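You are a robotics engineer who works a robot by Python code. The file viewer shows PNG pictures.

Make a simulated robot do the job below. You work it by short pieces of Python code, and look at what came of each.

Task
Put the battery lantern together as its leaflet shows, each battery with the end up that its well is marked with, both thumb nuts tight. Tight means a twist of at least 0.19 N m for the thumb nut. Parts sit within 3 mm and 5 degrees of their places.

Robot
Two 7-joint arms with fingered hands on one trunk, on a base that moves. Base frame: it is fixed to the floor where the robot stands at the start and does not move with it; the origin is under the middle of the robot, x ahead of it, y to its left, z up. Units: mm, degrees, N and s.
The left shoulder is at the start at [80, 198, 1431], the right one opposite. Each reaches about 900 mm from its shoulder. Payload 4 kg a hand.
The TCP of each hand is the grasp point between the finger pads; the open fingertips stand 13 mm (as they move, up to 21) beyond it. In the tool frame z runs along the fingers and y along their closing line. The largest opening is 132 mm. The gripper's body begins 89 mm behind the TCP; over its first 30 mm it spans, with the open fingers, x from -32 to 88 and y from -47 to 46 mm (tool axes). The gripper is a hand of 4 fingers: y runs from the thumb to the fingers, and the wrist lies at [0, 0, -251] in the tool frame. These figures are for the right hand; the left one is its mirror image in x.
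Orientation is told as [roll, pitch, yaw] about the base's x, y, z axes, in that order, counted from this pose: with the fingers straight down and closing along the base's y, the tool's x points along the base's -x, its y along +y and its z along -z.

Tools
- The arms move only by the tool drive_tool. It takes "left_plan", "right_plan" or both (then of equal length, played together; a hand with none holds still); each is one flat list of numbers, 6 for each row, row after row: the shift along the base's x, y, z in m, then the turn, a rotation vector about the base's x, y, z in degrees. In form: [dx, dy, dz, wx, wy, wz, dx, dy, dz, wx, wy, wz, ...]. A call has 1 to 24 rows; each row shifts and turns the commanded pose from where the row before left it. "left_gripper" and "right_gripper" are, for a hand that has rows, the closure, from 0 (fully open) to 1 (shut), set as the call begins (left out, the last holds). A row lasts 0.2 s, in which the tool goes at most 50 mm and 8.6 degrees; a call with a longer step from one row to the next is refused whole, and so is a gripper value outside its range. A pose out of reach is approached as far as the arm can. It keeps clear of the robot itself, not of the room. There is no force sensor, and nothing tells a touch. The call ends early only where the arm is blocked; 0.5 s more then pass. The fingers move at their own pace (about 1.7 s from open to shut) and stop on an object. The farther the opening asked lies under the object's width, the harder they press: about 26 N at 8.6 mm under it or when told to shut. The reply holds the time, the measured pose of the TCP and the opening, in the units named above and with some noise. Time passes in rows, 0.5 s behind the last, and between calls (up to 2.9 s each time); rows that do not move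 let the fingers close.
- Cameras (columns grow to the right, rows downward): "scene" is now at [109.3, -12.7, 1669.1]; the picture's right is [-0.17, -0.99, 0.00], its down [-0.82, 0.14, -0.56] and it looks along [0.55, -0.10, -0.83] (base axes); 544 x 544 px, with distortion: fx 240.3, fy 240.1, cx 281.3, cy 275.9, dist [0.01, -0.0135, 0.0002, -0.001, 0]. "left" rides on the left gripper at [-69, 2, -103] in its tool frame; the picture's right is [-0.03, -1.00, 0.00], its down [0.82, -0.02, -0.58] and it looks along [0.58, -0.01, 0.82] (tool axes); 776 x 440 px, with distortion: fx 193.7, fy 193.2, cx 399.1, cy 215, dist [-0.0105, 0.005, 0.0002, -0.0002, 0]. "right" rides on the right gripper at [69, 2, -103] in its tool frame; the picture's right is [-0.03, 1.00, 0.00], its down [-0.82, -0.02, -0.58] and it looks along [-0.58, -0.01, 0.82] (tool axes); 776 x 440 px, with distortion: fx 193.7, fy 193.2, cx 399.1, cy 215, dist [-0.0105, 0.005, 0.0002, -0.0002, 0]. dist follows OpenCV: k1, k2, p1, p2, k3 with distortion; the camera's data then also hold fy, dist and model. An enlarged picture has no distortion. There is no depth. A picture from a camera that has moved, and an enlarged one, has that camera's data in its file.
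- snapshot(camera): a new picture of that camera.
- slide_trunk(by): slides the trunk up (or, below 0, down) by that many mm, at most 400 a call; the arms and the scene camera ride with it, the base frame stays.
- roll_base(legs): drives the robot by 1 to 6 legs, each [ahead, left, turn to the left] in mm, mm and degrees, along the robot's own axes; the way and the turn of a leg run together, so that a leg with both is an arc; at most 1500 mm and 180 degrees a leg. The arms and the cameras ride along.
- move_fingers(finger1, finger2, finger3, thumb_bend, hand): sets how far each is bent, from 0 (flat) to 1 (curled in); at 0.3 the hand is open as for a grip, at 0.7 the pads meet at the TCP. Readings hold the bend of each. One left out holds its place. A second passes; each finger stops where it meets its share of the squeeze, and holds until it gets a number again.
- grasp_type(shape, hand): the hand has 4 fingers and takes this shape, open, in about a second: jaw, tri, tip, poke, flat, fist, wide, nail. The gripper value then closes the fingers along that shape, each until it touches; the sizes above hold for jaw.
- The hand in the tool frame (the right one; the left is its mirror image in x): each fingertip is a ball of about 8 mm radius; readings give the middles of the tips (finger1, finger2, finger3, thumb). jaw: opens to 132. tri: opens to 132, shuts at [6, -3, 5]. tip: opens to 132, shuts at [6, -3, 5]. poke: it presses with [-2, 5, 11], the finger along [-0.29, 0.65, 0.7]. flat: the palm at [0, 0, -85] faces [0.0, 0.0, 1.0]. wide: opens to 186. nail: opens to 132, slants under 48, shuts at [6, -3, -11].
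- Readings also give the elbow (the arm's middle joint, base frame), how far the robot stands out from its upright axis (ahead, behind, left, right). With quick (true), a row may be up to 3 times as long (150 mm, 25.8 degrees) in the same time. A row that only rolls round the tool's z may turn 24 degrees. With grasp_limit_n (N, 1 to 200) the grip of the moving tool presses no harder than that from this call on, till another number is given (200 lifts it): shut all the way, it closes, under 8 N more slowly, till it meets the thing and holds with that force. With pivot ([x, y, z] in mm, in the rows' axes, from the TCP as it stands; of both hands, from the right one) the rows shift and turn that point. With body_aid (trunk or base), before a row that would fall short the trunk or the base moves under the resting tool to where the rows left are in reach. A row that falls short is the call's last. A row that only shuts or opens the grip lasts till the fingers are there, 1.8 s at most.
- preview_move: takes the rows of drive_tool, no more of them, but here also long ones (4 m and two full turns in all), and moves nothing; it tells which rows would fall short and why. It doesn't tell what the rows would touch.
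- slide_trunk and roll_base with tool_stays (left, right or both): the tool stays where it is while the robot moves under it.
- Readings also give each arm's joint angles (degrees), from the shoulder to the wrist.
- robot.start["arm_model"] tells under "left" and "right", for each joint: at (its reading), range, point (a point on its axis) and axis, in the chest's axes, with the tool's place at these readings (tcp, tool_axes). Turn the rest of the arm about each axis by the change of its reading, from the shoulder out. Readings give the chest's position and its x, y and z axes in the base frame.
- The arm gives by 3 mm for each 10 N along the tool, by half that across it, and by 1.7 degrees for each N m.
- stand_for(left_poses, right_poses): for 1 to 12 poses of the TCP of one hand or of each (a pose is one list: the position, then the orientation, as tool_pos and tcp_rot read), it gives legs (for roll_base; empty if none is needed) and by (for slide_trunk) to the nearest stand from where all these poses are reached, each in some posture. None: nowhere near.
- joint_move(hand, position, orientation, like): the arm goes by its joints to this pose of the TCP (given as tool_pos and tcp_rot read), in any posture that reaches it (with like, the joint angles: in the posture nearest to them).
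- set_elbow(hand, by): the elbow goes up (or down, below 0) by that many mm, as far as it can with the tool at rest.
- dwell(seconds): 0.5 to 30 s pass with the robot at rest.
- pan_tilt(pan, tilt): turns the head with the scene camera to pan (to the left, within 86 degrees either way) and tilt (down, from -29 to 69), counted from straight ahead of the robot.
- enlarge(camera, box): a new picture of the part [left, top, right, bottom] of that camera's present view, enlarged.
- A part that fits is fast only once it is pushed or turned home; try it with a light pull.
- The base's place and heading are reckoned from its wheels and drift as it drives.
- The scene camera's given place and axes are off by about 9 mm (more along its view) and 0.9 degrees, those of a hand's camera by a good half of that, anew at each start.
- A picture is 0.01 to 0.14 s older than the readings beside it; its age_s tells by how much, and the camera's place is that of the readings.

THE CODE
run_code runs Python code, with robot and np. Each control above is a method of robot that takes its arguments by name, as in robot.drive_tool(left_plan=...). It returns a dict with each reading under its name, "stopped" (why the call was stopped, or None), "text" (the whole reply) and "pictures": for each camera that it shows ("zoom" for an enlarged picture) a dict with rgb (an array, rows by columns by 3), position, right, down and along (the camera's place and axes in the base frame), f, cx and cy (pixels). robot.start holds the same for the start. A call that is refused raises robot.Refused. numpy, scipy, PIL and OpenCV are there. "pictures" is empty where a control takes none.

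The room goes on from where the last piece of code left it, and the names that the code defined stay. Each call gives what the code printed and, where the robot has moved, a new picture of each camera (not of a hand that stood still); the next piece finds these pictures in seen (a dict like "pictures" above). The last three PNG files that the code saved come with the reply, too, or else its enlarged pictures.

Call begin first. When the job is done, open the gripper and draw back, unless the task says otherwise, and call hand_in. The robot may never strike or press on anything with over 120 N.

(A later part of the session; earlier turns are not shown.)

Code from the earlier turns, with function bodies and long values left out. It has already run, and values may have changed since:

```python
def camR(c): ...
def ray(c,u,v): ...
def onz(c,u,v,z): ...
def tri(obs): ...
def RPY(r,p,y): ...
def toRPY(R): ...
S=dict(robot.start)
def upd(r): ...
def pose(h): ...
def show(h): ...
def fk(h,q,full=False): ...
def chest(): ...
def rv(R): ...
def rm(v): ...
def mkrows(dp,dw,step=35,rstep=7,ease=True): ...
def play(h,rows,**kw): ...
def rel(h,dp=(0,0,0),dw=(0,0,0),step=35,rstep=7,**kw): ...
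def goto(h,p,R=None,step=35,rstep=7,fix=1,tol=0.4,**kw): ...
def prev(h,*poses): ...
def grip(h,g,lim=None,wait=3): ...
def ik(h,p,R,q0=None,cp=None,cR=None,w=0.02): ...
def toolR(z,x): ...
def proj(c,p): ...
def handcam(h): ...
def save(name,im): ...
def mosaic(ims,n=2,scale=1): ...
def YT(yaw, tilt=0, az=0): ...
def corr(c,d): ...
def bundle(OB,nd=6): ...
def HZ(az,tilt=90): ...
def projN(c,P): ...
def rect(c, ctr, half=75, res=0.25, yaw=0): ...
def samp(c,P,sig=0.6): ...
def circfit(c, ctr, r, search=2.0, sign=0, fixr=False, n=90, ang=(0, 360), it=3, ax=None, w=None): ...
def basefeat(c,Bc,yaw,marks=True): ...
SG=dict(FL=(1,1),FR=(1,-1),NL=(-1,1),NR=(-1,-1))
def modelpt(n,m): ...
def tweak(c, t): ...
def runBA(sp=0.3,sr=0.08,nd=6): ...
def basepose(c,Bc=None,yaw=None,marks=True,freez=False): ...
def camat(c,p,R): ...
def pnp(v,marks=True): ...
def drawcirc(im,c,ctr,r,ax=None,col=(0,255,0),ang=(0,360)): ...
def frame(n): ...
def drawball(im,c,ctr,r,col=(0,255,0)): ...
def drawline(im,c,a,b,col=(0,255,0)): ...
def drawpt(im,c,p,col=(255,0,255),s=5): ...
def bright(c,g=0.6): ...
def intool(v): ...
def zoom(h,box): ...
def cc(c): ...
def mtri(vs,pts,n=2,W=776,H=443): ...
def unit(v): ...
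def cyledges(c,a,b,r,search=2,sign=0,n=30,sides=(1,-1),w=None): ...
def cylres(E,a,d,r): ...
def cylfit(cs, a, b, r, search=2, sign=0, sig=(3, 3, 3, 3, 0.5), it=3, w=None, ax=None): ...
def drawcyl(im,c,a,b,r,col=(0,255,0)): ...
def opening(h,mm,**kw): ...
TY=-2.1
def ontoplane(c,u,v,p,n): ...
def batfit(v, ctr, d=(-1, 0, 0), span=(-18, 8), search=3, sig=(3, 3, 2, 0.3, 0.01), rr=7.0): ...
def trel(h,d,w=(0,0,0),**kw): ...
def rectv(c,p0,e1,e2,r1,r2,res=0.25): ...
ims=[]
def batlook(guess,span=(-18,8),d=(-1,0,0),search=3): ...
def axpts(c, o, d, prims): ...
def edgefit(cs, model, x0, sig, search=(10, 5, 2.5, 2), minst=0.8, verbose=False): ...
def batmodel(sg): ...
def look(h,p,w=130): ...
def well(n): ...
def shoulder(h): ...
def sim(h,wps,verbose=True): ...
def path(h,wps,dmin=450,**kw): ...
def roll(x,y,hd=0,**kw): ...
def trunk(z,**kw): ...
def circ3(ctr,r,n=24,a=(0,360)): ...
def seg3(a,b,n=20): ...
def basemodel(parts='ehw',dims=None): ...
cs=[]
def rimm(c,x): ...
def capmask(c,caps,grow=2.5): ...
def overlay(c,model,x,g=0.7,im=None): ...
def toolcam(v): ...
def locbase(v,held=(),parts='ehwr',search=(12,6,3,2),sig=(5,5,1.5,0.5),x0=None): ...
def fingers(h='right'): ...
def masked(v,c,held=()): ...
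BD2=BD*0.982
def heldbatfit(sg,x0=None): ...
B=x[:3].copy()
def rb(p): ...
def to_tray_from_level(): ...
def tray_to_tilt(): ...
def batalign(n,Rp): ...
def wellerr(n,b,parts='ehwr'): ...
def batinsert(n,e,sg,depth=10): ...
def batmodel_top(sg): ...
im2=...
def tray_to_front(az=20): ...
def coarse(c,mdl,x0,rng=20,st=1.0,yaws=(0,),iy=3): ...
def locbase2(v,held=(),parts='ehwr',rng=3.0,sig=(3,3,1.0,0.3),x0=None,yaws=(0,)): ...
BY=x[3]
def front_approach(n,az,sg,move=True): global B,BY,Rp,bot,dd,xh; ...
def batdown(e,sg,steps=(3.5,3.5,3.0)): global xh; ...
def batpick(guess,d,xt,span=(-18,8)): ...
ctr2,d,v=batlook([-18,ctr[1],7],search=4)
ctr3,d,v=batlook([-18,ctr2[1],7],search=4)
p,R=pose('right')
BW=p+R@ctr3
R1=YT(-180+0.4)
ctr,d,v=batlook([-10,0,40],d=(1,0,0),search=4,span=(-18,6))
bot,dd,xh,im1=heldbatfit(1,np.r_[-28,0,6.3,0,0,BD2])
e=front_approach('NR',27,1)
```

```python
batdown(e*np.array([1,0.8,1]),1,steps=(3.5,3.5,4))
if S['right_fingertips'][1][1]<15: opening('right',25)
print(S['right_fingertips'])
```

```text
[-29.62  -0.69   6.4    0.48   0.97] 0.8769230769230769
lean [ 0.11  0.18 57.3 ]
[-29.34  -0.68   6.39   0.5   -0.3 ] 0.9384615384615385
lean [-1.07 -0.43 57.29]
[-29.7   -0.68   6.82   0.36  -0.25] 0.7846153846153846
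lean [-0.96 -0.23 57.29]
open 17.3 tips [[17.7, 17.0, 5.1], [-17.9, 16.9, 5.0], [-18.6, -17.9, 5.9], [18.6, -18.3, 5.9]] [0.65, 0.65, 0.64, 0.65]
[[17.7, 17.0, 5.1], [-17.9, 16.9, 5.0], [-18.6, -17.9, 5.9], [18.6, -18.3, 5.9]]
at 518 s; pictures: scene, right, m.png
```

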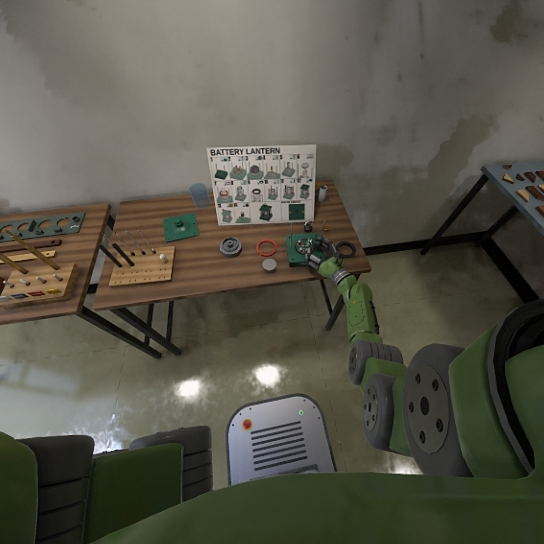

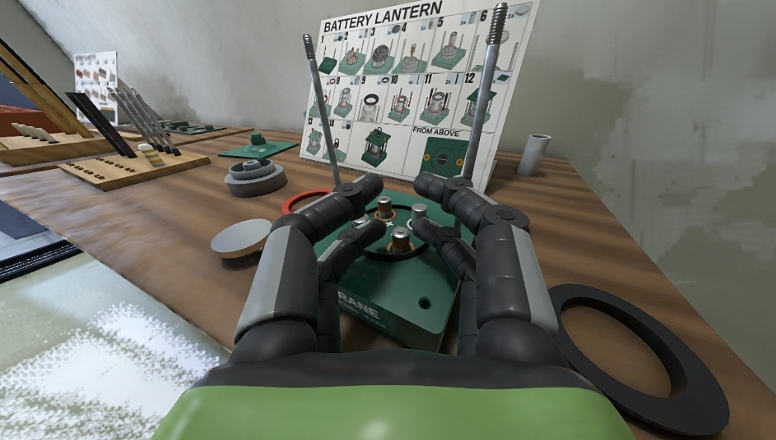

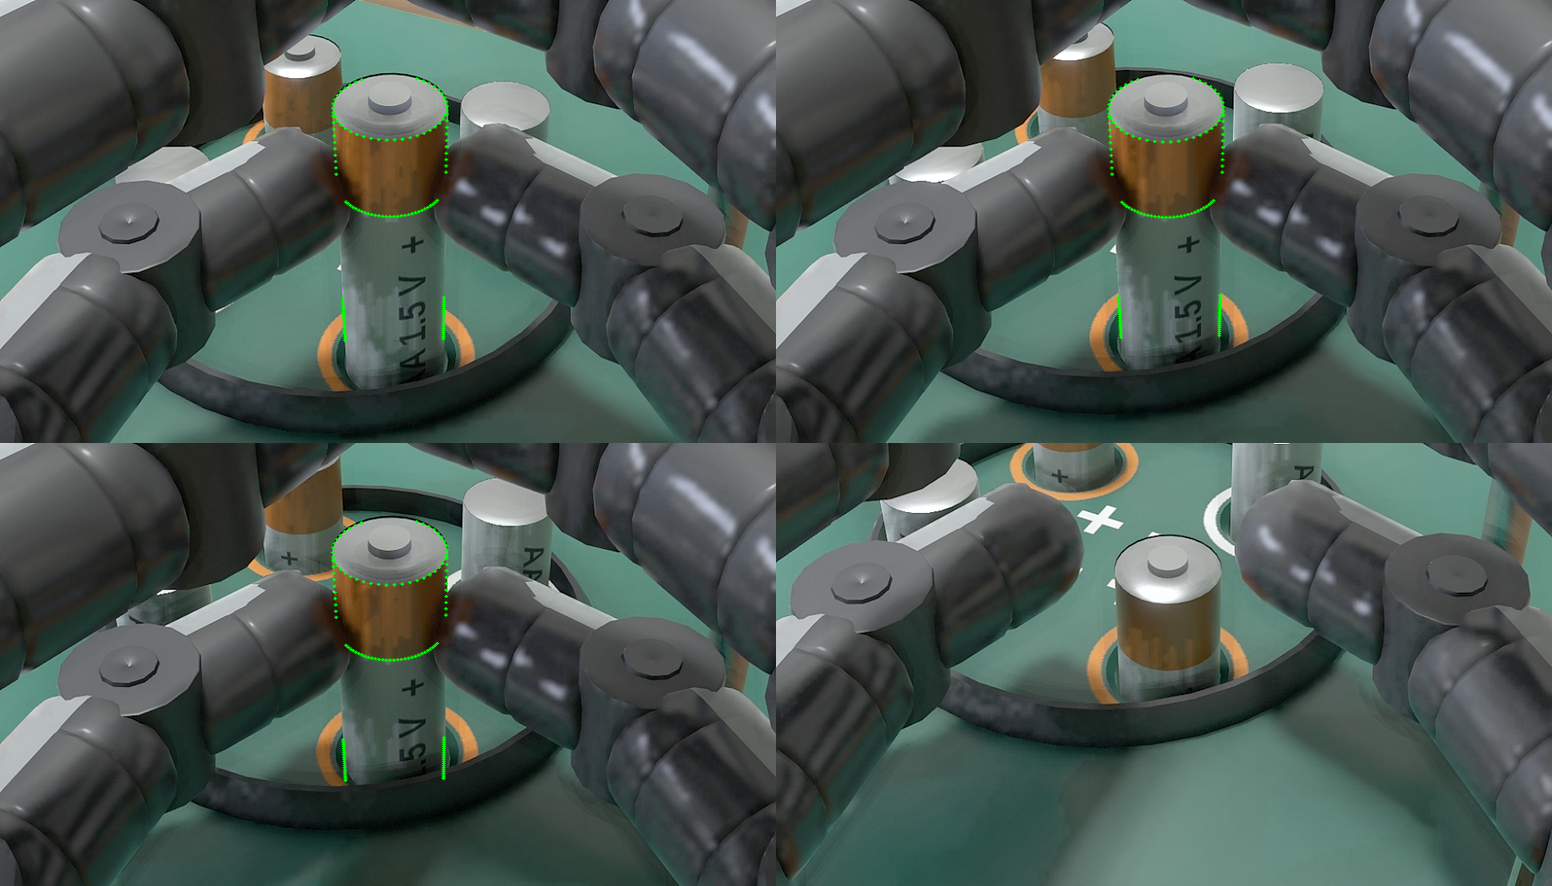

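```python
rel('right',[0,0,45],step=10)
p,R=pose('right'); path('right',[(p-unit(R[:,2]*[1,1,0])*75,R)],step=20,fix=0,dmin=440)
grip('right',0,lim=200,wait=0)
v1=look('right',B,170)
path('right',[([520,-470,980],HZ(25,50))],step=25,fix=0); v2=look('right',B,170)
cs=[]
for v in (v1,v2):
    x,q,c,mdl=locbase2(v,rng=5); print(x,q)
    c=toolcam(v); c['position']=c['position']-(x[:3]-B); cs.append(c)
ims=[bright(c,0.8) for c in cs]
for n in SG:
    mdl=lambda c,x: axpts(c,x[:3],[0,0,1],[('c',0,6.97,-180,180,50),('s',-10,-1,6.97,8)])
    best=max([edgefit(cs,mdl,well(n)+[0,0,h],[0.5,0.5,3],search=(5,3,2)) for h in (16,18,20,22,24)],key=lambda t:t[1]); print(n,best[0]-well(n),best[1])
    for c,im in zip(cs,ims): overlay(c,mdl,best[0],im=im)
save('m',mosaic(ims))
```

```text
right pos [500.3, -484.2, 884.3] rot [143.4, 89.0, -13.3] open 17.3 q [31.8, -16.9, 34.3, 56.9, 119.9, -64.8, -2.7] t 521.9 stopped None
open 130.9 tips [[17.6, 74.0, 5.4], [-18.7, 74.4, 4.8], [-18.3, -73.5, 4.7], [18.2, -74.3, 4.7]] [0.3, 0.3, 0.3, 0.3]
{'dmin': 412, 'dmax': 496, 'J2min': -30, 'J6min': 61, 'J7': (12, 70), 'err': np.float64(0.0)}
Traceback (most recent call last):
  File "code81", line 6, in <module>
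    path('right',[([520,-470,980],HZ(25,50))],step=25,fix=0); v2=look('right',B,170)
    ~~~~^^^^^^^^^^^^^^^^^^^^^^^^^^^^^^^^^^^^^^^^^^^^^^^^^^^^
  File "code50", line 20, in path
    if o['dmin']<min(dmin,d0-5): print(o); raise Exception('wrist too near the shoulder')
                                           ^^^^^^^^^^^^^^^^^^^^^^^^^^^^^^^^^^^^^^^^^^^^^^
Exception: wrist too near the shoulder
at 524 s; pictures: scene, right, 700_zoom.png
```

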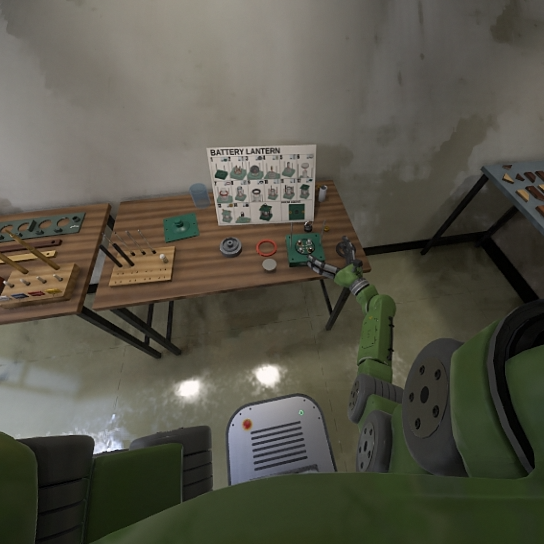

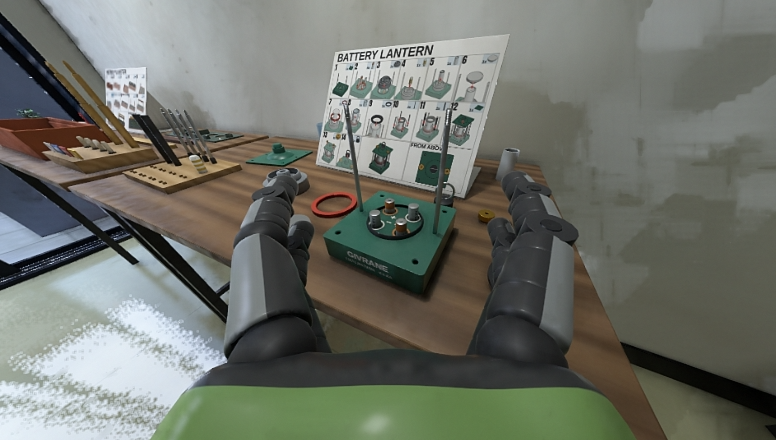

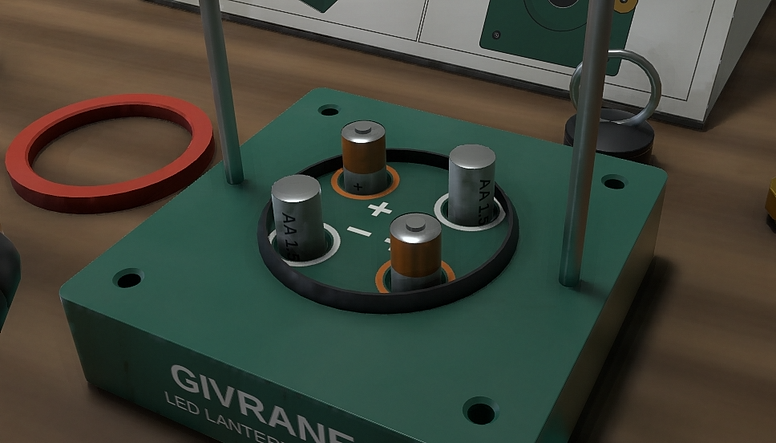

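```python
trunk(1410)
path('right',[([600,-450,1010],HZ(25,45))],step=25,fix=0); v2=look('right',B,170)
cs=[]
for v in (v1,v2):
    x,q,c,mdl=locbase2(v,rng=5); print(x,q)
    c=toolcam(v); c['position']=c['position']-(x[:3]-B); cs.append(c)
ims=[bright(c,0.8) for c in cs]
for n in SG:
    mdl=lambda c,x: axpts(c,x[:3],[0,0,1],[('c',0,6.97,-180,180,50),('s',-10,-1,6.97,8)])
    best=max([edgefit(cs,mdl,well(n)+[0,0,h],[0.5,0.5,3],search=(5,3,2)) for h in (16,18,20,22,24)],key=lambda t:t[1]); print(n,best[0]-well(n),best[1])
    for c,im in zip(cs,ims): overlay(c,mdl,best[0],im=im)
save('m',mosaic(ims))
path('right',[([560,-400,1000],HZ(25,25))],step=25,fix=0)
roll(-10,-130); trunk(1340); show('right')
```

```text
chest [-93.3, -227.6, 1408.5] None
right pos [600.2, -449.7, 1010.5] rot [0.1, 45.3, -155.1] open 130.9 q [14.6, -5.5, 66.8, 34.7, 49.8, -71.8, 65.6] t 527.4 stopped None
[ 598.11 -433.12  796.44   -3.65] 0.7658730158730159
[ 598.74 -433.36  795.52   -3.86] 0.7837301587301587
FL [ 0.28  0.2  18.57] 0.946969696969697
FR [ 0.48  0.   19.9 ] 0.9090909090909091
NL [-1.26 -0.23 20.86] 0.7424242424242424
NR [-0.26 -0.47 18.7 ] 0.9621212121212122
right pos [559.2, -402.7, 1000.1] rot [-0.2, 24.8, -155.1] open 130.9 q [4.6, -2.0, 74.0, 26.0, 38.8, -90.8, 88.4] t 528.8 stopped None
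robot [-13.0, -130.8, 1.5] [-6.9, -127.9, 1408.2] None
chest [-10.9, -130.8, 1343.6] None
right pos [640.3, -303.8, 932.2] rot [-0.1, 24.6, -155.0] open 130.9 q [4.4, -2.2, 73.1, 27.1, 38.5, -90.8, 88.5] t 532.0 stopped None
at 532 s; pictures: scene, right, left, m.png
```

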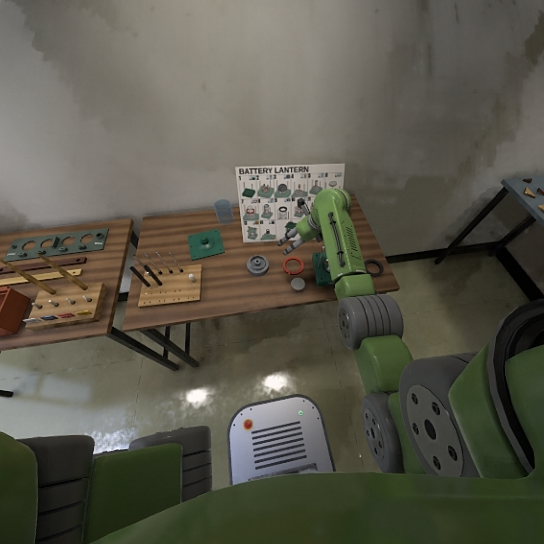

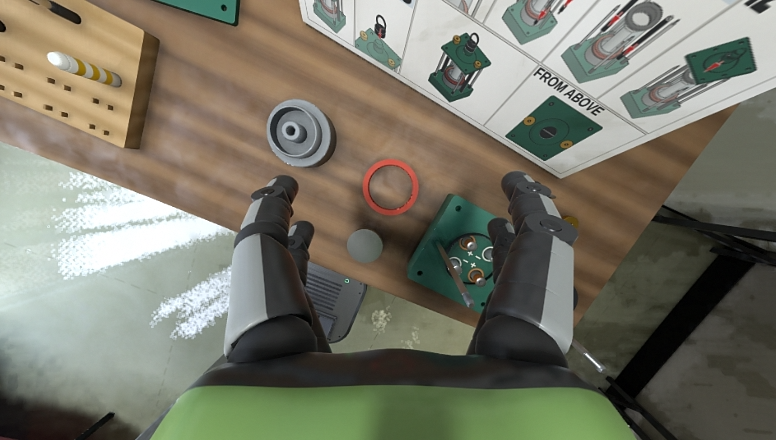

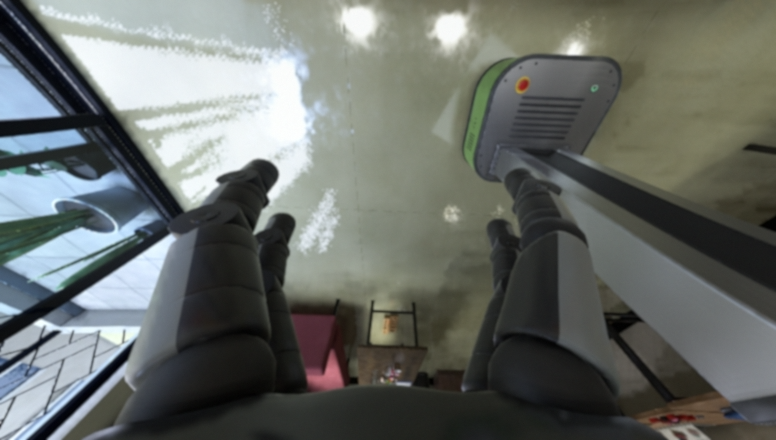

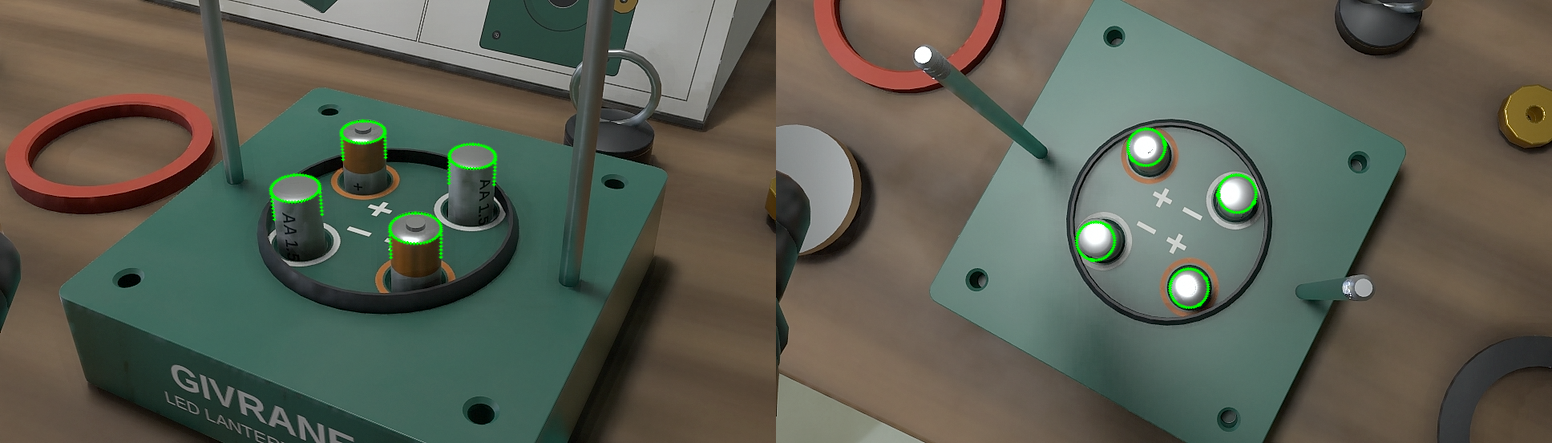

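```python
B[:2]=[598.4,-433.2]; BY=-3.8
OFF=np.array([7.,4,0])   # drift of the base frame since the first survey
def handspheres(h='right',held=()):
    L=[]
    for a,b,r in fingers(h)+list(held):
        n=max(2,int(np.linalg.norm(np.array(b)-a)/6)+1)
        L+=[np.r_[p,r] for p in np.linspace(a,b,n)]
    for y in np.linspace(-32,32,5):
        for x in (-18,0,18):
            L+=[[x,y,-101,16],[x,y*0.9,-118,16]]
    for z in (-140,-160,-180): L.append([0,0,z,36])
    for z in (-205,-230,-251): L.append([0,0,z,48])
    s=1 if h=='right' else -1
    L+=[[s*45,0,-122,10],[s*60,0,-122,10],[s*80,0,-116,21]]
    return np.array(L,float)
def dcap(P,a,b,r):
    a=np.array(a,float);d=np.array(b,float)-a; t=np.clip((P-a)@d/(d@d),0,1); return np.linalg.norm(P-a-t[:,None]*d,axis=1)-r
def dcyl(P,c,r,z0,z1):
    dr=np.linalg.norm(P[:,:2]-c[:2],axis=1)-r; dz=np.maximum(z0-P[:,2],P[:,2]-z1)
    return np.where((dr>0)&(dz>0),np.hypot(dr,dz),np.maximum(dr,dz))
def dbox(P,c,R,hs):
    q=np.abs((P-c)@R)-hs; return np.linalg.norm(np.maximum(q,0),axis=1)+np.minimum(q.max(1),0)
ZT=760.8
def LP(x,y,z=0): return B+rm([0,0,BY])@np.array([x,y,z],float)
CYL=dict(led=([625,104],8,815),s1=([628,228],6.5,902),s2=([629,272],6.5,902),p1=([673,152],5,914),p2=([675,191],5,914),p3=([674,229],5,914),p4=([675,267],5,914),
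 cap=([655,-141],42,805),tube=([894,-585],17,830),globe=([955,-15],36,850),knob=([715,-478],17,810),disc=([555,-290],25,780),top=([812,75],90,810))
ONL={}
def obst(P):
    o={'table':dbox(P,np.array([752,-155,740.])+OFF,np.eye(3),[285,525,ZT-740]),'base':dbox(P,B-[0,0,17.5],rm([0,0,BY]),[70,70,17.5]),
       'tray':dbox(P,np.array([620,189,769.])+OFF,rm([0,0,TY]),[78,110,9]),'ltable':dbox(P,np.array([752,900,750.])+OFF,np.eye(3),[285,490,40]),'lstuff':dbox(P,np.array([760,900,850.])+OFF,np.eye(3),[200,430,150])}
    for s in(1,-1): o['rod%+d'%s]=dcyl(P,LP(0,s*58.16),3,B[2],B[2]+142)
    a=np.array([795,-88,760.]);b=np.array([758,-515,760.]);e1=unit(b-a); e2=np.array([945,-100,1025.])-a; e2-=e1*(e2@e1); L2=np.linalg.norm(e2); e2/=L2
    o['leaflet']=dbox(P,(a+b)/2+e2*L2/2+OFF,np.array([e1,e2,np.cross(e1,e2)]).T,[218,L2/2+3,5])
    o['stand']=dbox(P,np.array([868,-312,763.])+OFF,rm([0,0,-5]),[90,216,5])
    for k,(c,r,z) in CYL.items(): o[k]=dcyl(P,np.r_[c,0]+OFF,r,ZT,z)
    for k,(x,y,r,z) in ONL.items(): o[k]=dcyl(P,LP(x,y),r,B[2],B[2]+z)
    return o
def clear(p,R,h='right',held=(),skip=()):
    H=handspheres(h,held); P=H[:,:3]@R.T+p
    return sorted([(round(float((d-H[:,3]).min()),1),k) for k,d in obst(P).items() if k not in skip])
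def clearpath(wps,h='right',held=(),skip=(),start=None):
    p0,Rc=pose(h) if start is None else start; best={}
    for p,R in wps:
        p=np.array(p,float); w=rv(R@Rc.T); n=int(max(np.linalg.norm(p-p0)/8,np.linalg.norm(w)/3))+1
        for t in np.linspace(0,1,n+1)[1:]:
            for d,k in clear(p0+t*(p-p0),rm(t*w)@Rc,h,held,skip): best[k]=min(best.get(k,1e9),d)
        p0,Rc=p,R
    return sorted([(d,k) for k,d in best.items()])[:4]
HELD=[]
def go(wps,h='right',skip=(),margin=8,**kw):
    c=clearpath(wps,h,HELD if h=='right' else (),skip); print('clear',c)
    if c[0][0]<margin: raise Exception('too close')
    kw.setdefault('fix',0); kw.setdefault('step',25); kw.setdefault('rstep',6)
    return path(h,wps,**kw)
_roll=roll; _trunk=trunk
def _chk(d,margin):
    for h in('right','left'):
        p,R=pose(h); c=clearpath([(p+d,R)],h,HELD if h=='right' else ())
        if c[0][0]<margin: print(h,c); raise Exception('too close')
def roll(x,y,hd=0,margin=20,**kw):
    if not kw: _chk(np.array([x,y,0])-chest()[0]*[1,1,0],margin)
    return _roll(x,y,hd,**kw)
def trunk(z,margin=10,**kw):
    if not kw: _chk(np.array([0,0,z-chest()[0][2]]),margin)
    return _trunk(z,**kw)
print(clear(*pose('right'))[:4])
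CAP=np.array([662,-137,780.]); RED=np.array([655,-283,764.]); DISC=np.array([562,-286,772.])
V={k:[] for k in('cap','red','disc')}
def shots(**kw):
    for k,(p,w) in kw.items(): V.setdefault(k,[]).append(look('right',p,w))
shots(cap=(CAP,160),red=(RED,130),disc=(DISC,130))
go([([630,-230,930],HZ(25,25)),([630,-150,890],HZ(15,25))]); shots(cap=(CAP,200),red=(RED,160),disc=(DISC,130))
go([([570,-220,860],HZ(25,55))]); shots(cap=(CAP,200),red=(RED,160),disc=(DISC,160))
save('m',mosaic([bright(v,0.8) for k in V for v in V[k]],n=3,scale=0.75))
```

```text
[(29.7, 'rod+1'), (113.1, 'rod-1'), (115.9, 'base'), (133.1, 'cap')]
clear [(29.3, 'rod+1'), (76.3, 'cap'), (108.9, 'table'), (112.2, 'disc')]
right pos [630.0, -149.9, 888.0] rot [0.1, 24.9, -165.0] open 130.9 q [-16.5, 0.6, 67.1, 24.0, 20.8, -78.8, 115.9] t 535.2 stopped None
clear [(54.8, 'disc'), (69.7, 'cap'), (72.3, 'rod+1'), (73.4, 'table')]
right pos [570.2, -220.3, 861.3] rot [0.0, 55.1, -155.2] open 130.9 q [-1.7, -35.8, 63.2, 56.3, 42.3, -40.4, 60.7] t 537.2 stopped None
at 537 s; pictures: scene, right, m.png
```

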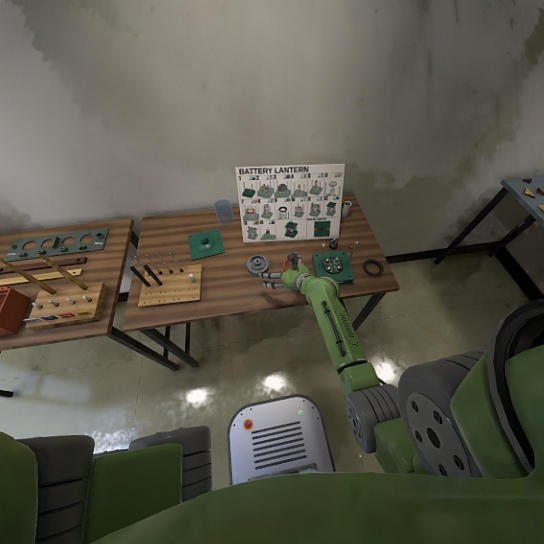

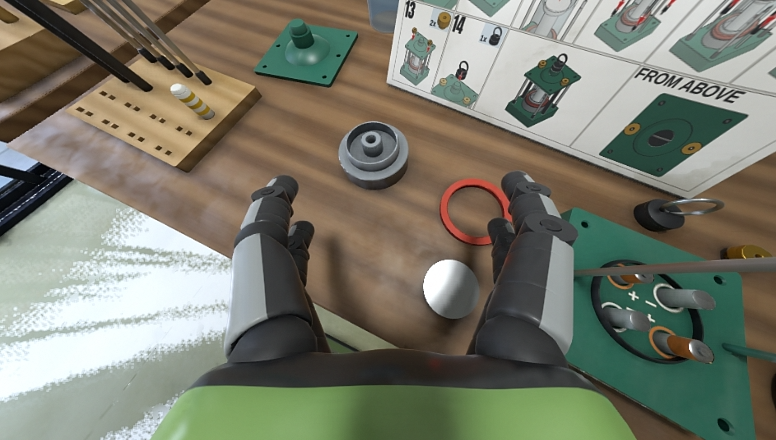

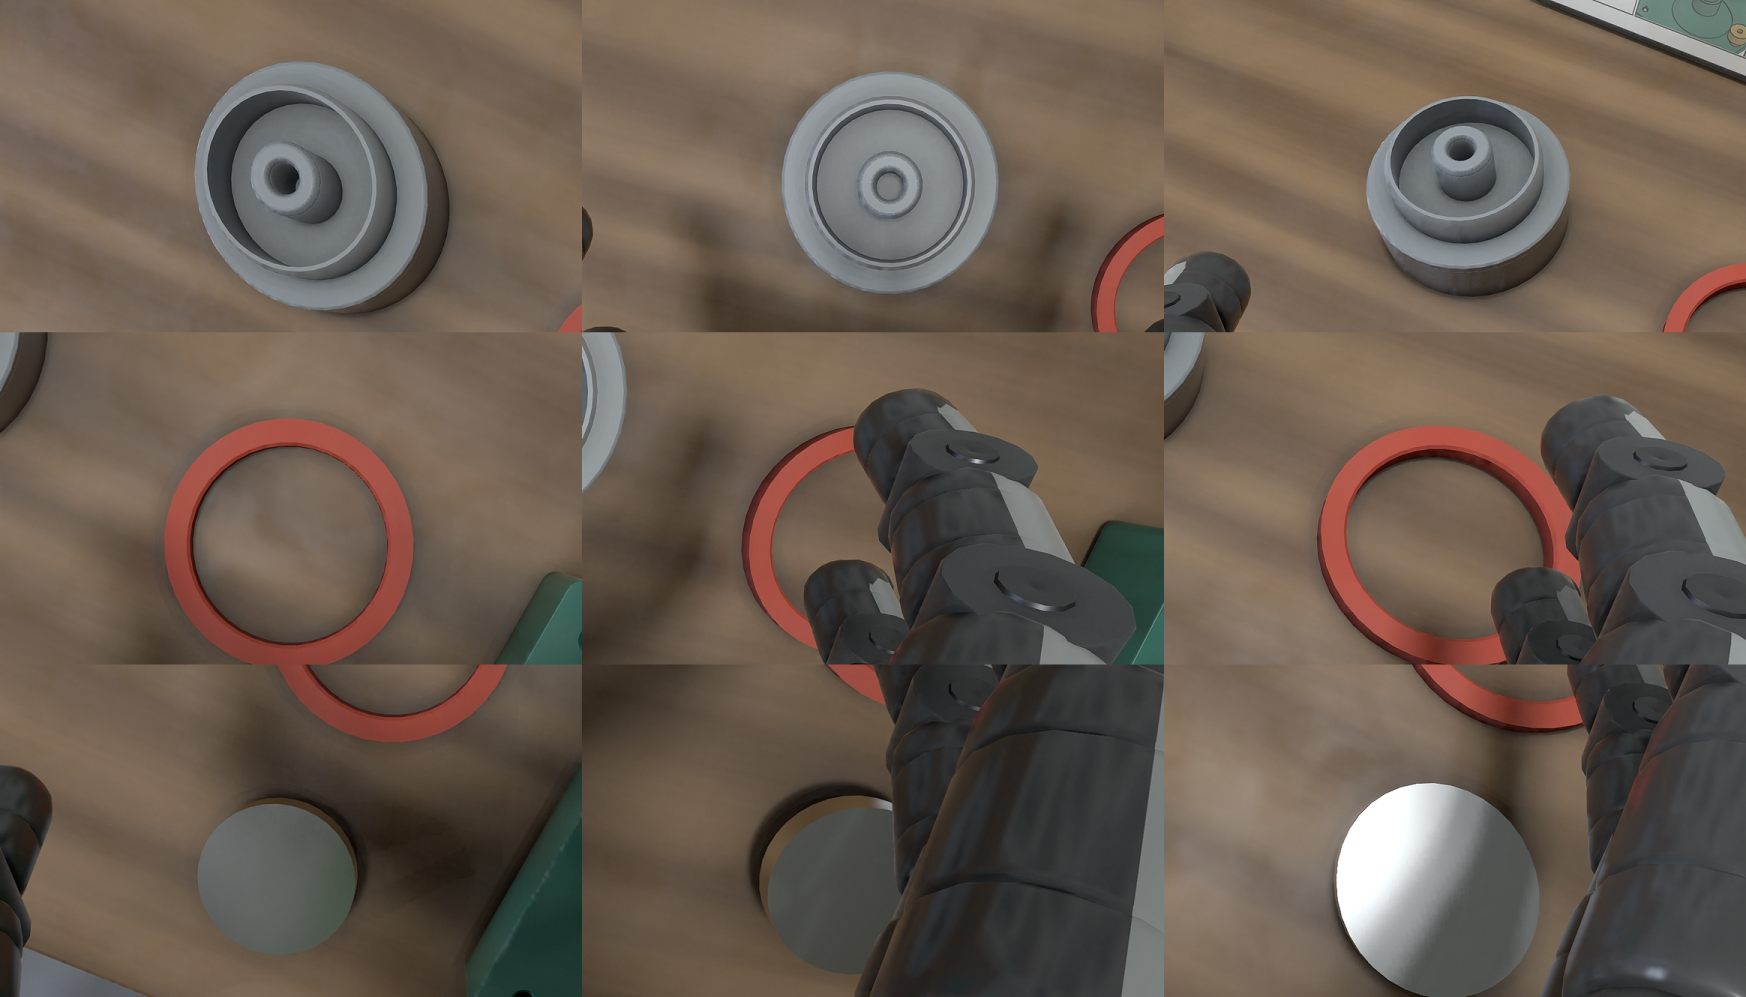

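```python
def t75(k,pts): 
    return tri([(cc(V[k][int(u/0.75//776)]),(u/0.75)%776,(v/0.75)%443) for u,v in pts])
pc,e=t75('cap',[(283,178),(889,186),(1461,148)]); print(pc,e)
cs=[cc(v) for v in V['cap']]
c=cs[1]
for nm,u,zz in [('skirt',998,786),('ring out',972,799),('ring in',965,799),('socket out',920,pc[2]),('socket in',905,pc[2])]:
    print(nm,np.linalg.norm((onz(c,(u/0.75)%776,184/0.75,zz)-pc)[:2]))
# heights along the near side in the oblique view
c=cs[2]; m=unit((c['position']-pc)*[1,1,0])
for nm,uv,r in [('skirt bottom',(1470,296),37.5),('skirt top',(1468,267),37.5),('ring bottom',(1466,242),28.5),('ring top',(1465,221),28),('floor at socket',(1466,201),10)]:
    print(nm,ontoplane(c,(uv[0]/0.75)%776,uv[1]/0.75,pc+m*r,m))
save('m',mosaic([bright(V['cap'][0],0.9),bright(V['cap'][2],0.9)]))
```

```text
[ 658.88 -141.95  803.8 ] [np.float64(0.2269303966514054), np.float64(0.5176240998417561), np.float64(0.4105786244072557)]
skirt 44.24061536398377
ring out 32.01604575062554
ring in 29.360996462339873
socket out 12.052989596929992
socket in 6.500041040471692
skirt bottom [ 622.05 -155.6   750.64]
skirt top [ 623.87 -157.96  776.24]
ring bottom [ 631.95 -153.71  781.15]
ring top [ 633.49 -154.88  794.98]
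floor at socket [ 648.91 -145.4   783.31]
at 537 s; pictures: m.png
```

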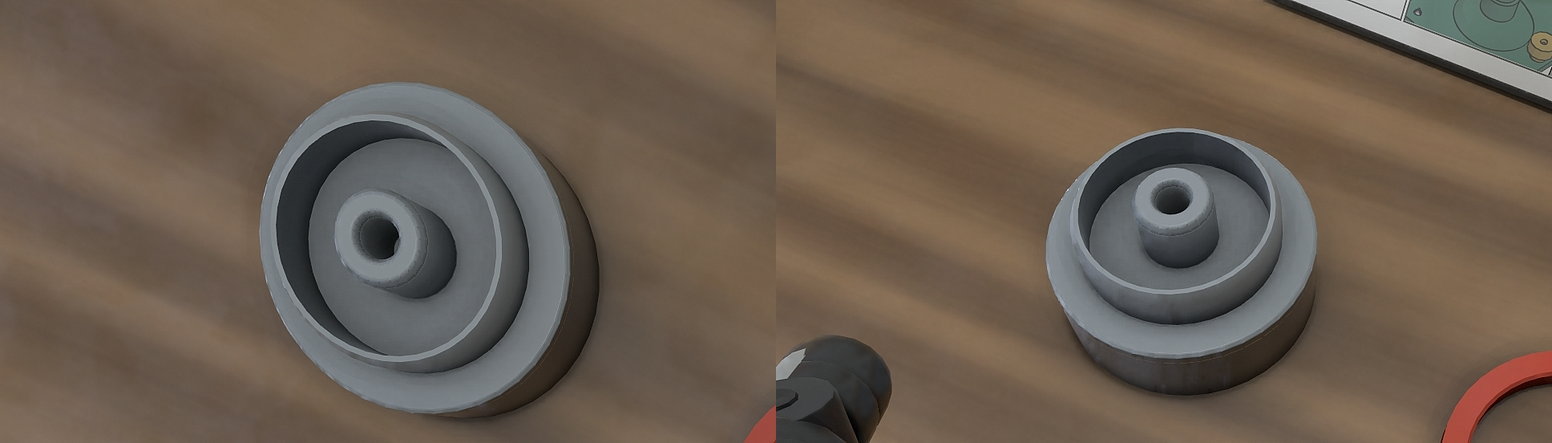

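```python
def dimfit(cs,primf,o,dims,dsig,osig=(3,3,0.3),search=(8,5,3,2),show=True):
    cs=[dict(c,k=i) for i,c in enumerate(cs)]; nd=len(dims)
    def mdl(c,x): k=c['k']; return axpts(c,x[:3]+x[3+nd+3*k:6+nd+3*k],[0,0,1],primf(x[3:3+nd]))
    x,q=edgefit(cs,mdl,np.r_[o,dims,np.zeros(3*len(cs))],np.r_[osig,dsig,np.full(3*len(cs),0.5)],search=search)
    print('o',x[:3],'dims',x[3:3+nd],'q %.2f'%q)
    return x[:3],x[3:3+nd],[overlay(c,mdl,x,0.8) for c in cs]
def capp(d):
    rs,hs,ro,ri,hr,rk,hk,rh=d
    return [('c',0,rs,-45,45,20),('c',hs,rs-0.3,-130,130,50),('c',hs+0.5,ro,-45,45,20),('c',hr,ri,-180,180,60),('c',hr,ro-0.8,-110,110,40),('c',hk,rh,-180,180,20),('c',hs+0.5,rk,-45,45,10)]
oC,dC,ims=dimfit(cs,capp,[pc[0],pc[1],ZT],[44,24,32,29.5,38,12.5,43,6.5],[1,2,1,1,2,1,2,1])
cr=[cc(v) for v in V['red']]; cr=[masked(v,c) for v,c in zip(V['red'],cr)]
def ringp(d):
    ro,ri,h=d
    return [('c',h,ro,-180,180,70),('c',h,ri,-180,180,70),('c',0,ro,-50,50,20),('c',0,ri,130,230,20)]
o0=onz(cr[0],289/0.75,(543-332)/0.75,766); print(o0,np.linalg.norm(onz(cr[0],413/0.75,(543-332)/0.75,766)-o0),np.linalg.norm(onz(cr[0],387/0.75,(543-332)/0.75,766)-o0))
oR,dR,ims2=dimfit(cr,ringp,[o0[0],o0[1],ZT],[41,33,6],[1,1,2])
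cd=[masked(v,cc(v)) for v in V['disc']]
o1,e=tri([(cd[0],277/0.75,(879-664.5)/0.75),(cd[2],1437/0.75-1552,(889-664.5)/0.75)]); print(o1,e,np.linalg.norm(onz(cd[0],357/0.75,(879-664.5)/0.75,o1[2])-o1))
def discp(d):
    r,h,t=d
    return [('c',h,r,-180,180,70),('c',h-t,r,-50,50,20)]
oD,dD,ims3=dimfit(cd,discp,[o1[0],o1[1],ZT],[26,o1[2]-ZT,5],[1,3,2])
save('m',mosaic(ims+ims2+ims3,n=3,scale=0.75))
```

```text
o [ 659.03 -141.95  760.69] dims [44.21 23.99 30.9  30.09 36.75 12.02 43.06  6.4 ] q 0.69
[ 642.6  -284.54  766.  ] 42.123014749072894 33.30900762841591
o [ 641.66 -285.22  760.78] dims [42.06 33.48  6.94] q 0.56
[ 544.8  -284.94  780.44] [np.float64(0.44218902396041604), np.float64(0.4421890239603132)] 27.34207848716977
o [ 545.65 -284.78  760.82] dims [27.01 21.71 -0.01] q 0.85
at 537 s; pictures: m.png
```

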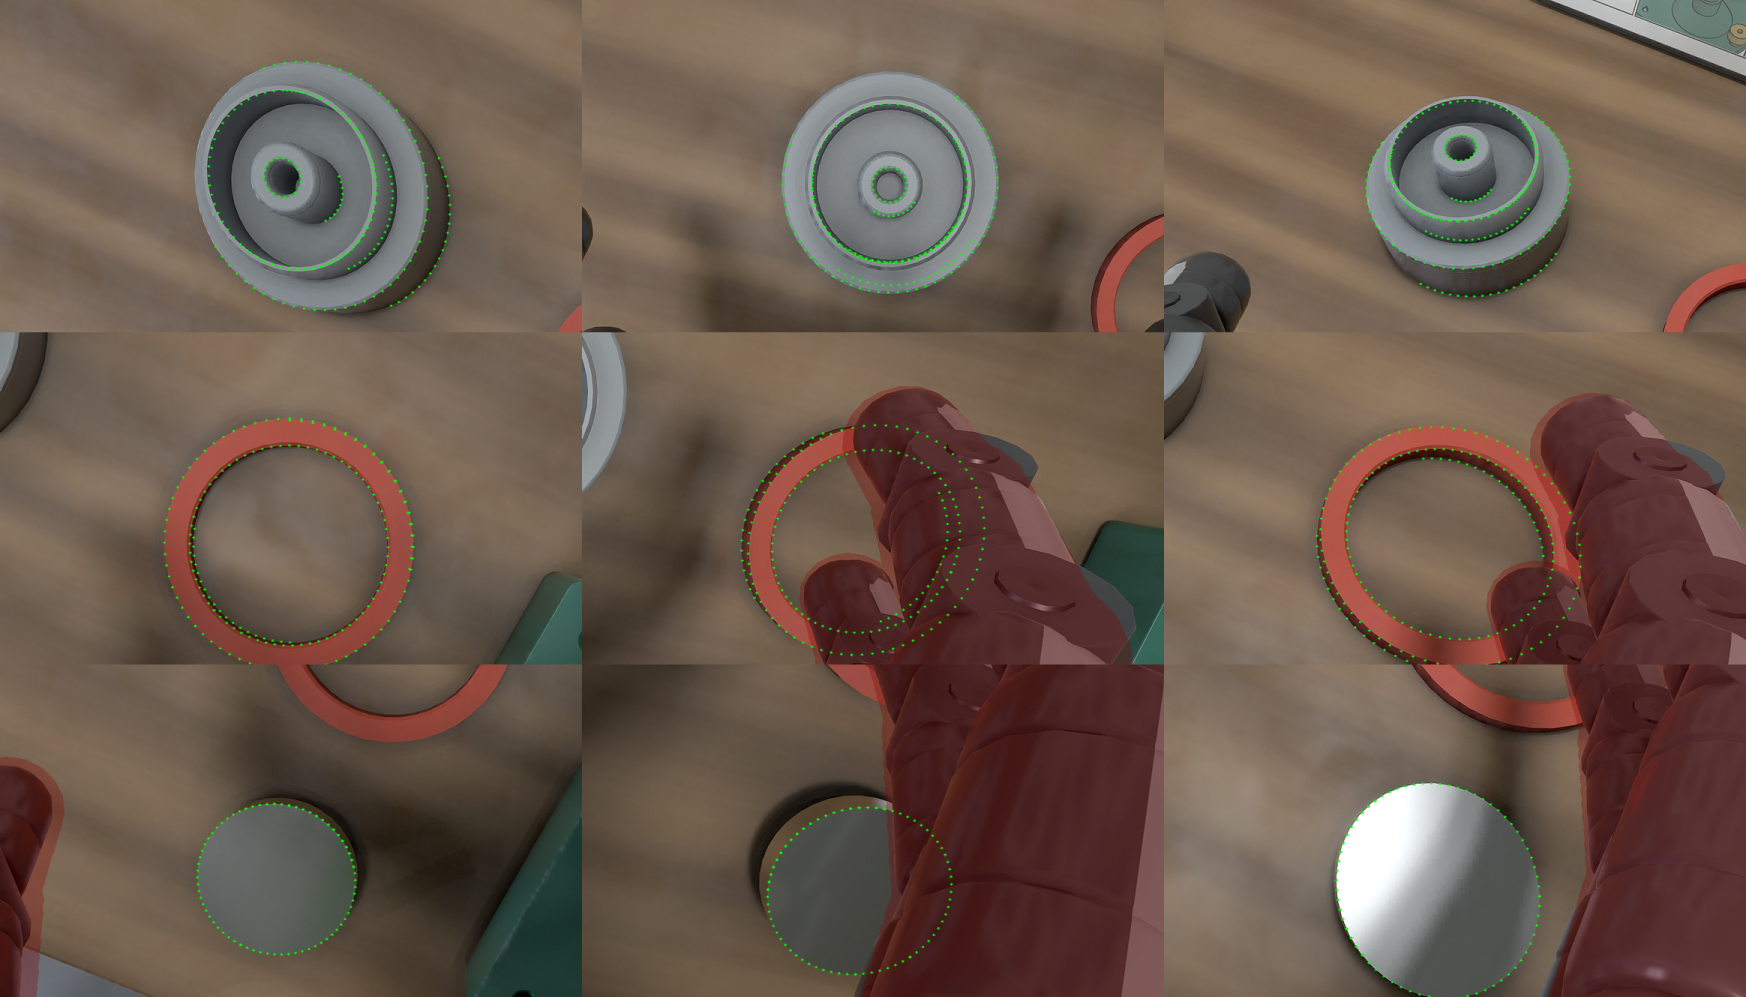

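```python
OFF=np.array([0.,2,0])
CYL['cap']=([659,-144],44.5,797); CYL['disc']=([545.6,-287],27,783)
def capp(d=None):
    return [('c',0,44.2,-45,45,20),('c',24,43.9,-130,130,50),('c',36.75,30.0,-180,180,60),('c',43.06,6.4,-180,180,20),('c',24.5,12.0,-45,45,10)]
def objmodel(prims):
    def mdl(c,x): return axpts(c,x[:3],[np.radians(x[3]),np.radians(x[4]),1],prims)
    return mdl
def locobj(prims,o,w=200,rng=6,sig=(3,3,1.0,0,0),mid=0,held=(),mask=True,v=None,lean=(0,0),search=(5,3,2,2)):
    # pose of an upright part, in the base frame as the tool's reading gives it
    if v is None: v=look('right',np.array(o)+[0,0,mid],w)
    c=toolcam(v); c=masked(v,c,held) if mask else c; mdl=objmodel(prims); x=np.r_[o,lean]
    if rng: x=coarse(c,mdl,x,rng,0.5)
    x,q=edgefit([c],mdl,x,sig,search=search); p,R=v['tool']
    print('obj',x,'q %.2f'%q,'in tool',R.T@(x[:3]-p)); return x,q,overlay(c,mdl,x,0.8)
Rv=YT(BY-120)
opening('right',76)
go([([600,-190,900],HZ(25,25)),(oC+[0,0,110],Rv)])
x,q,im1=locobj(capp(),oC,mid=25)
go([(x[:3]+[0,0,60],Rv)],skip=['cap'])
x,q,im2=locobj(capp(),x[:3],mid=25,w=260)
save('m',mosaic([im1,im2]))
```

```text
open 76.2 tips [[17.9, 45.7, 5.3], [-18.4, 45.8, 5.6], [-18.0, -45.9, 5.1], [17.8, -45.9, 5.3]] [0.47, 0.47, 0.47, 0.47]
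clear [(58.4, 'disc'), (60.0, 'cap'), (77.6, 'table'), (87.8, 'rod+1')]
right hand would fall short: row 2 (row 2: the arm is stretched; short by 4.0 mm and 2.0 degrees; the last pose is in reach with the trunk moved by -50.0 mm; with body_aid the robot looks for a place from which the rows are in reach)
right fingertips at the last pose, as now bent (base frame): [[707.0, -153.0, 865.0], [687.0, -183.0, 865.0], [611.0, -132.0, 866.0], [631.0, -102.0, 866.0]]
Traceback (most recent call last):
  File "code86", line 18, in <module>
    go([([600,-190,900],HZ(25,25)),(oC+[0,0,110],Rv)])
    ~~^^^^^^^^^^^^^^^^^^^^^^^^^^^^^^^^^^^^^^^^^^^^^^^^
  File "code83", line 55, in go
    return path(h,wps,**kw)
  File "code50", line 21, in path
    return _path(h,wps,**kw)
  File "code15", line 8, in path
    if 'every row' not in t: print(t); raise Exception('not in reach')
                                       ^^^^^^^^^^^^^^^^^^^^^^^^^^^^^^^
Exception: not in reach
at 540 s; pictures: scene, right
```

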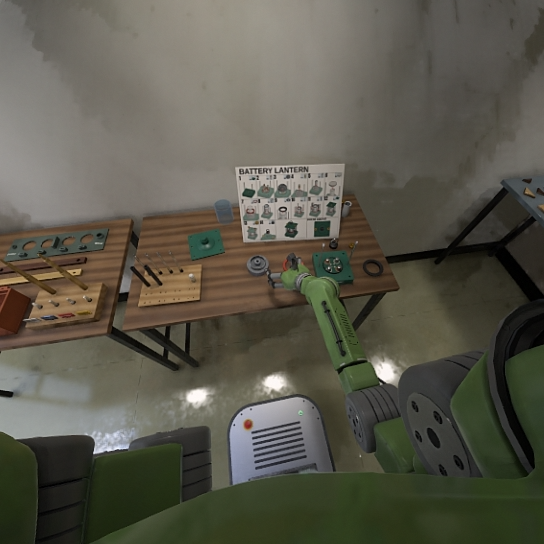

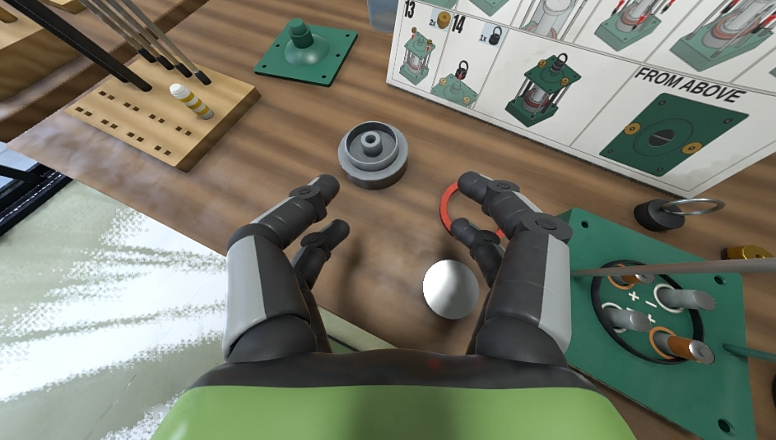

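```python
go([([600,-190,900],HZ(25,25)),([590,-160,890],Rv)])
roll(50,-110); trunk(1320)
go([(oC+[0,0,110],Rv)])
x,q,im1=locobj(capp(),oC,mid=25,rng=10)
go([(x[:3]+[0,0,60],Rv)],skip=['cap'])
x,q,im2=locobj(capp(),x[:3],mid=25,w=260)
save('m',mosaic([im1,im2]))
print(sim('right',[(oC+[0,0,31.5],Rv),(oC+[0,0,200],Rv),(B+[0,0,195],Rv),(B+[0,0,36],Rv)]))
```

```text
clear [(58.4, 'disc'), (77.6, 'table'), (79.4, 'cap'), (87.8, 'rod+1')]
right pos [589.3, -159.7, 891.8] rot [0.1, 0.0, -123.8] open 76.2 q [-16.2, 21.9, 54.9, 14.5, 36.0, -111.0, 87.7] t 543.8 stopped None
robot [55.4, -108.9, 1.8] [55.3, -110.0, 1331.6] None
chest [52.5, -110.3, 1322.2] None
clear [(60.0, 'cap'), (96.0, 'table'), (110.0, 'leaflet'), (120.4, 'stand')]
right pos [660.5, -140.5, 872.0] rot [-0.1, 0.0, -124.0] open 76.2 q [-15.8, 25.2, 50.4, 14.7, 35.6, -109.9, 86.8] t 547.0 stopped None
obj [ 657.29 -142.27  760.55    0.      0.  ] q 0.52 in tool [ -3.26  -1.47 111.45]
clear [(45.8, 'table'), (86.7, 'leaflet'), (89.7, 'stand'), (134.4, 'disc')]
right pos [656.6, -143.9, 818.4] rot [0.3, -0.1, -123.5] open 76.2 q [-15.9, 26.0, 42.3, 15.9, 31.1, -101.1, 82.2] t 548.5 stopped None
obj [ 658.25 -144.07  759.52    0.      0.  ] q 0.64 in tool [ 0.88  1.16 58.88]
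  q [-16  31  33  15  29 -95  80] d 613
  q [ -16   26   64    9   42 -123   94] d 558
  q [  17    3   86   18   52 -137   70] d 486
  q [  17    2   63   26   36 -111   55] d 534
{'dmin': 485, 'dmax': 613, 'J2min': 0, 'J6min': 95, 'J7': (55, 94), 'err': np.float64(0.0)}
{'dmin': 485, 'dmax': 613, 'J2min': 0, 'J6min': 95, 'J7': (55, 94), 'err': np.float64(0.0)}
at 548 s; pictures: scene, right, left, m.png
```

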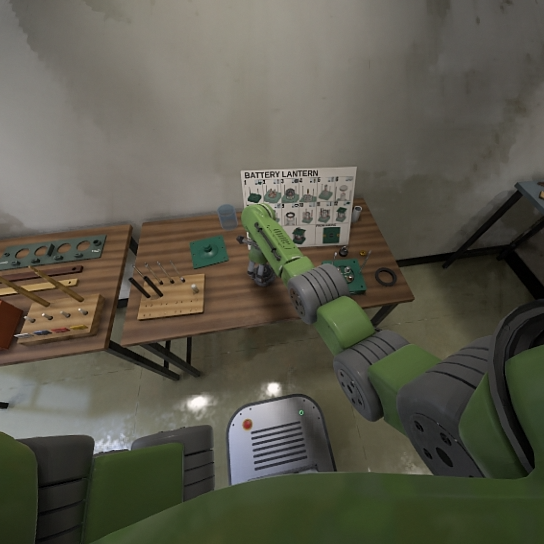

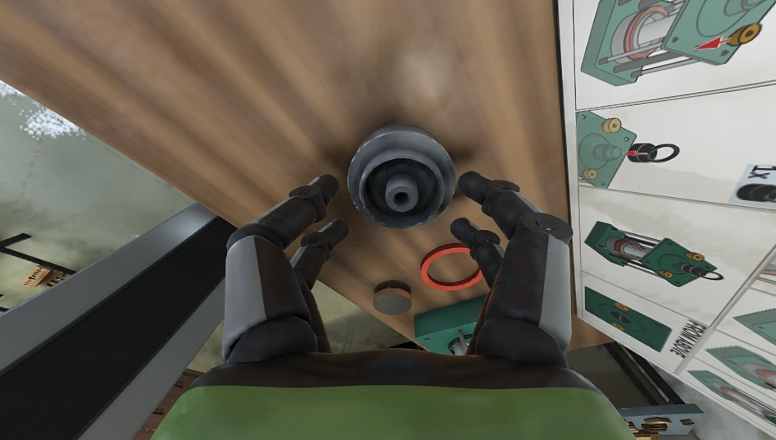

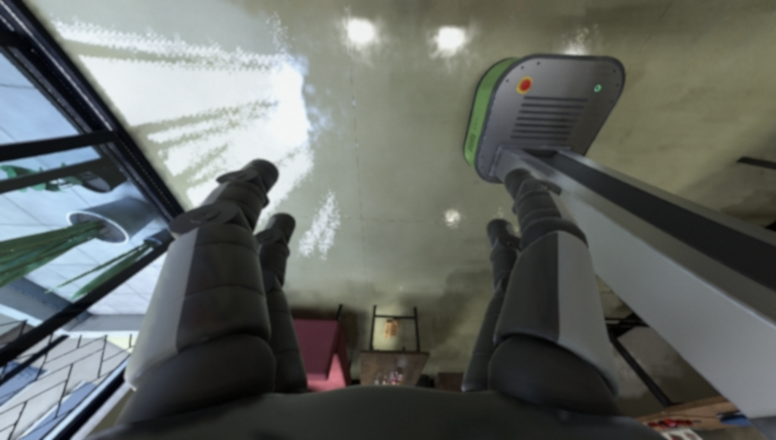

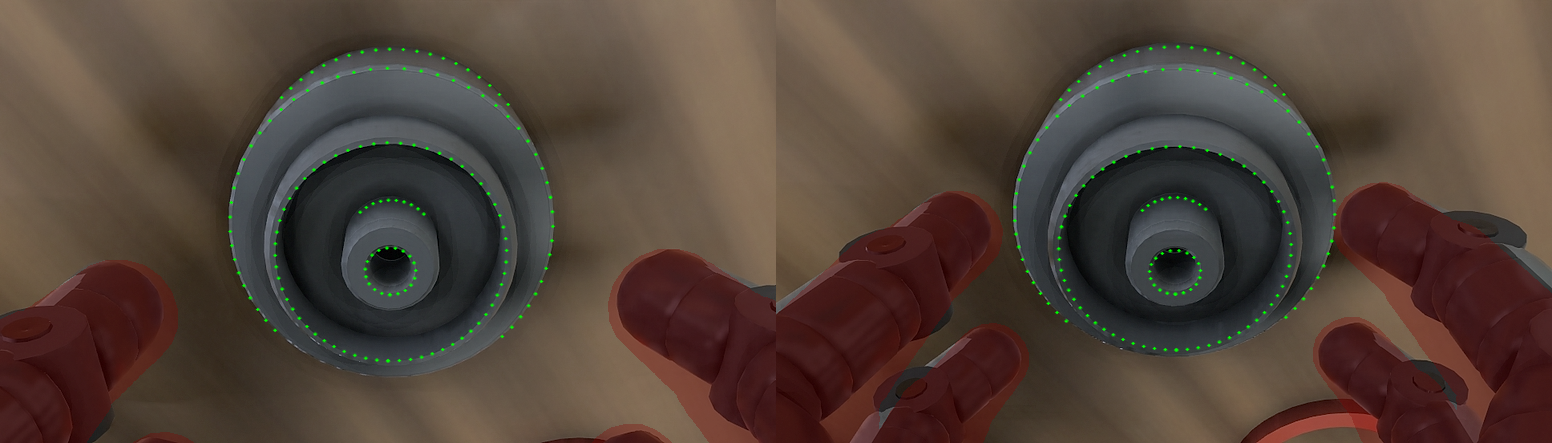

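```python
def intool_pose(prims,o,w=260,held=(),sig=(3,3,2,2,2),mid=0,rng=4,search=(5,3,2,2),mask=True,lean=(0,0)):
    # part held upright below the tool (its axis along -z of the tool); o: its origin in the tool frame
    p,R=pose('right'); v=look('right',p+R@(np.array(o,float)-[0,0,mid]),w); c=intool(v); c=masked(v,c,held) if mask else c
    mdl=lambda c,x: axpts(c,x[:3],[np.radians(x[3]),np.radians(x[4]),-1],prims); x=np.r_[o,lean]
    if rng: x=coarse(c,mdl,x,rng,0.5)
    x,q=edgefit([c],mdl,x,sig,search=search); print('in tool',x,'q %.2f'%q); return x,q,overlay(c,mdl,x,0.7)
trel('right',[0.9,1.1,21.2],step=7)
xt,q,im1=intool_pose(capp(),[0,0,37.6],mid=25,sig=(3,3,2,0,0))
opening('right',40,lim=15)
rel('right',[0,0,10],step=4); rel('right',[0,0,30],step=10)
xt,q,im2=intool_pose(capp(),[0,0,37.6],mid=25); print(S['right_opening'],S['right_fingertips'])
save('m',mosaic([im1,im2]))
```

```text
in tool [-0.28  0.1  37.06  0.    0.  ] q 0.66
open 51.5 tips [[17.8, 33.2, 4.8], [-18.4, 32.3, 4.6], [-18.7, -30.8, 3.5], [18.6, -32.5, 3.8]] [0.55, 0.55, 0.56, 0.54]
in tool [ 2.02 -0.29 38.1  -1.02  0.11] q 0.39
51.1 [[17.7, 33.3, 5.6], [-18.4, 32.3, 4.6], [-18.2, -32.2, 5.0], [19.3, -32.4, 5.0]]
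at 554 s; pictures: scene, right, m.png
```

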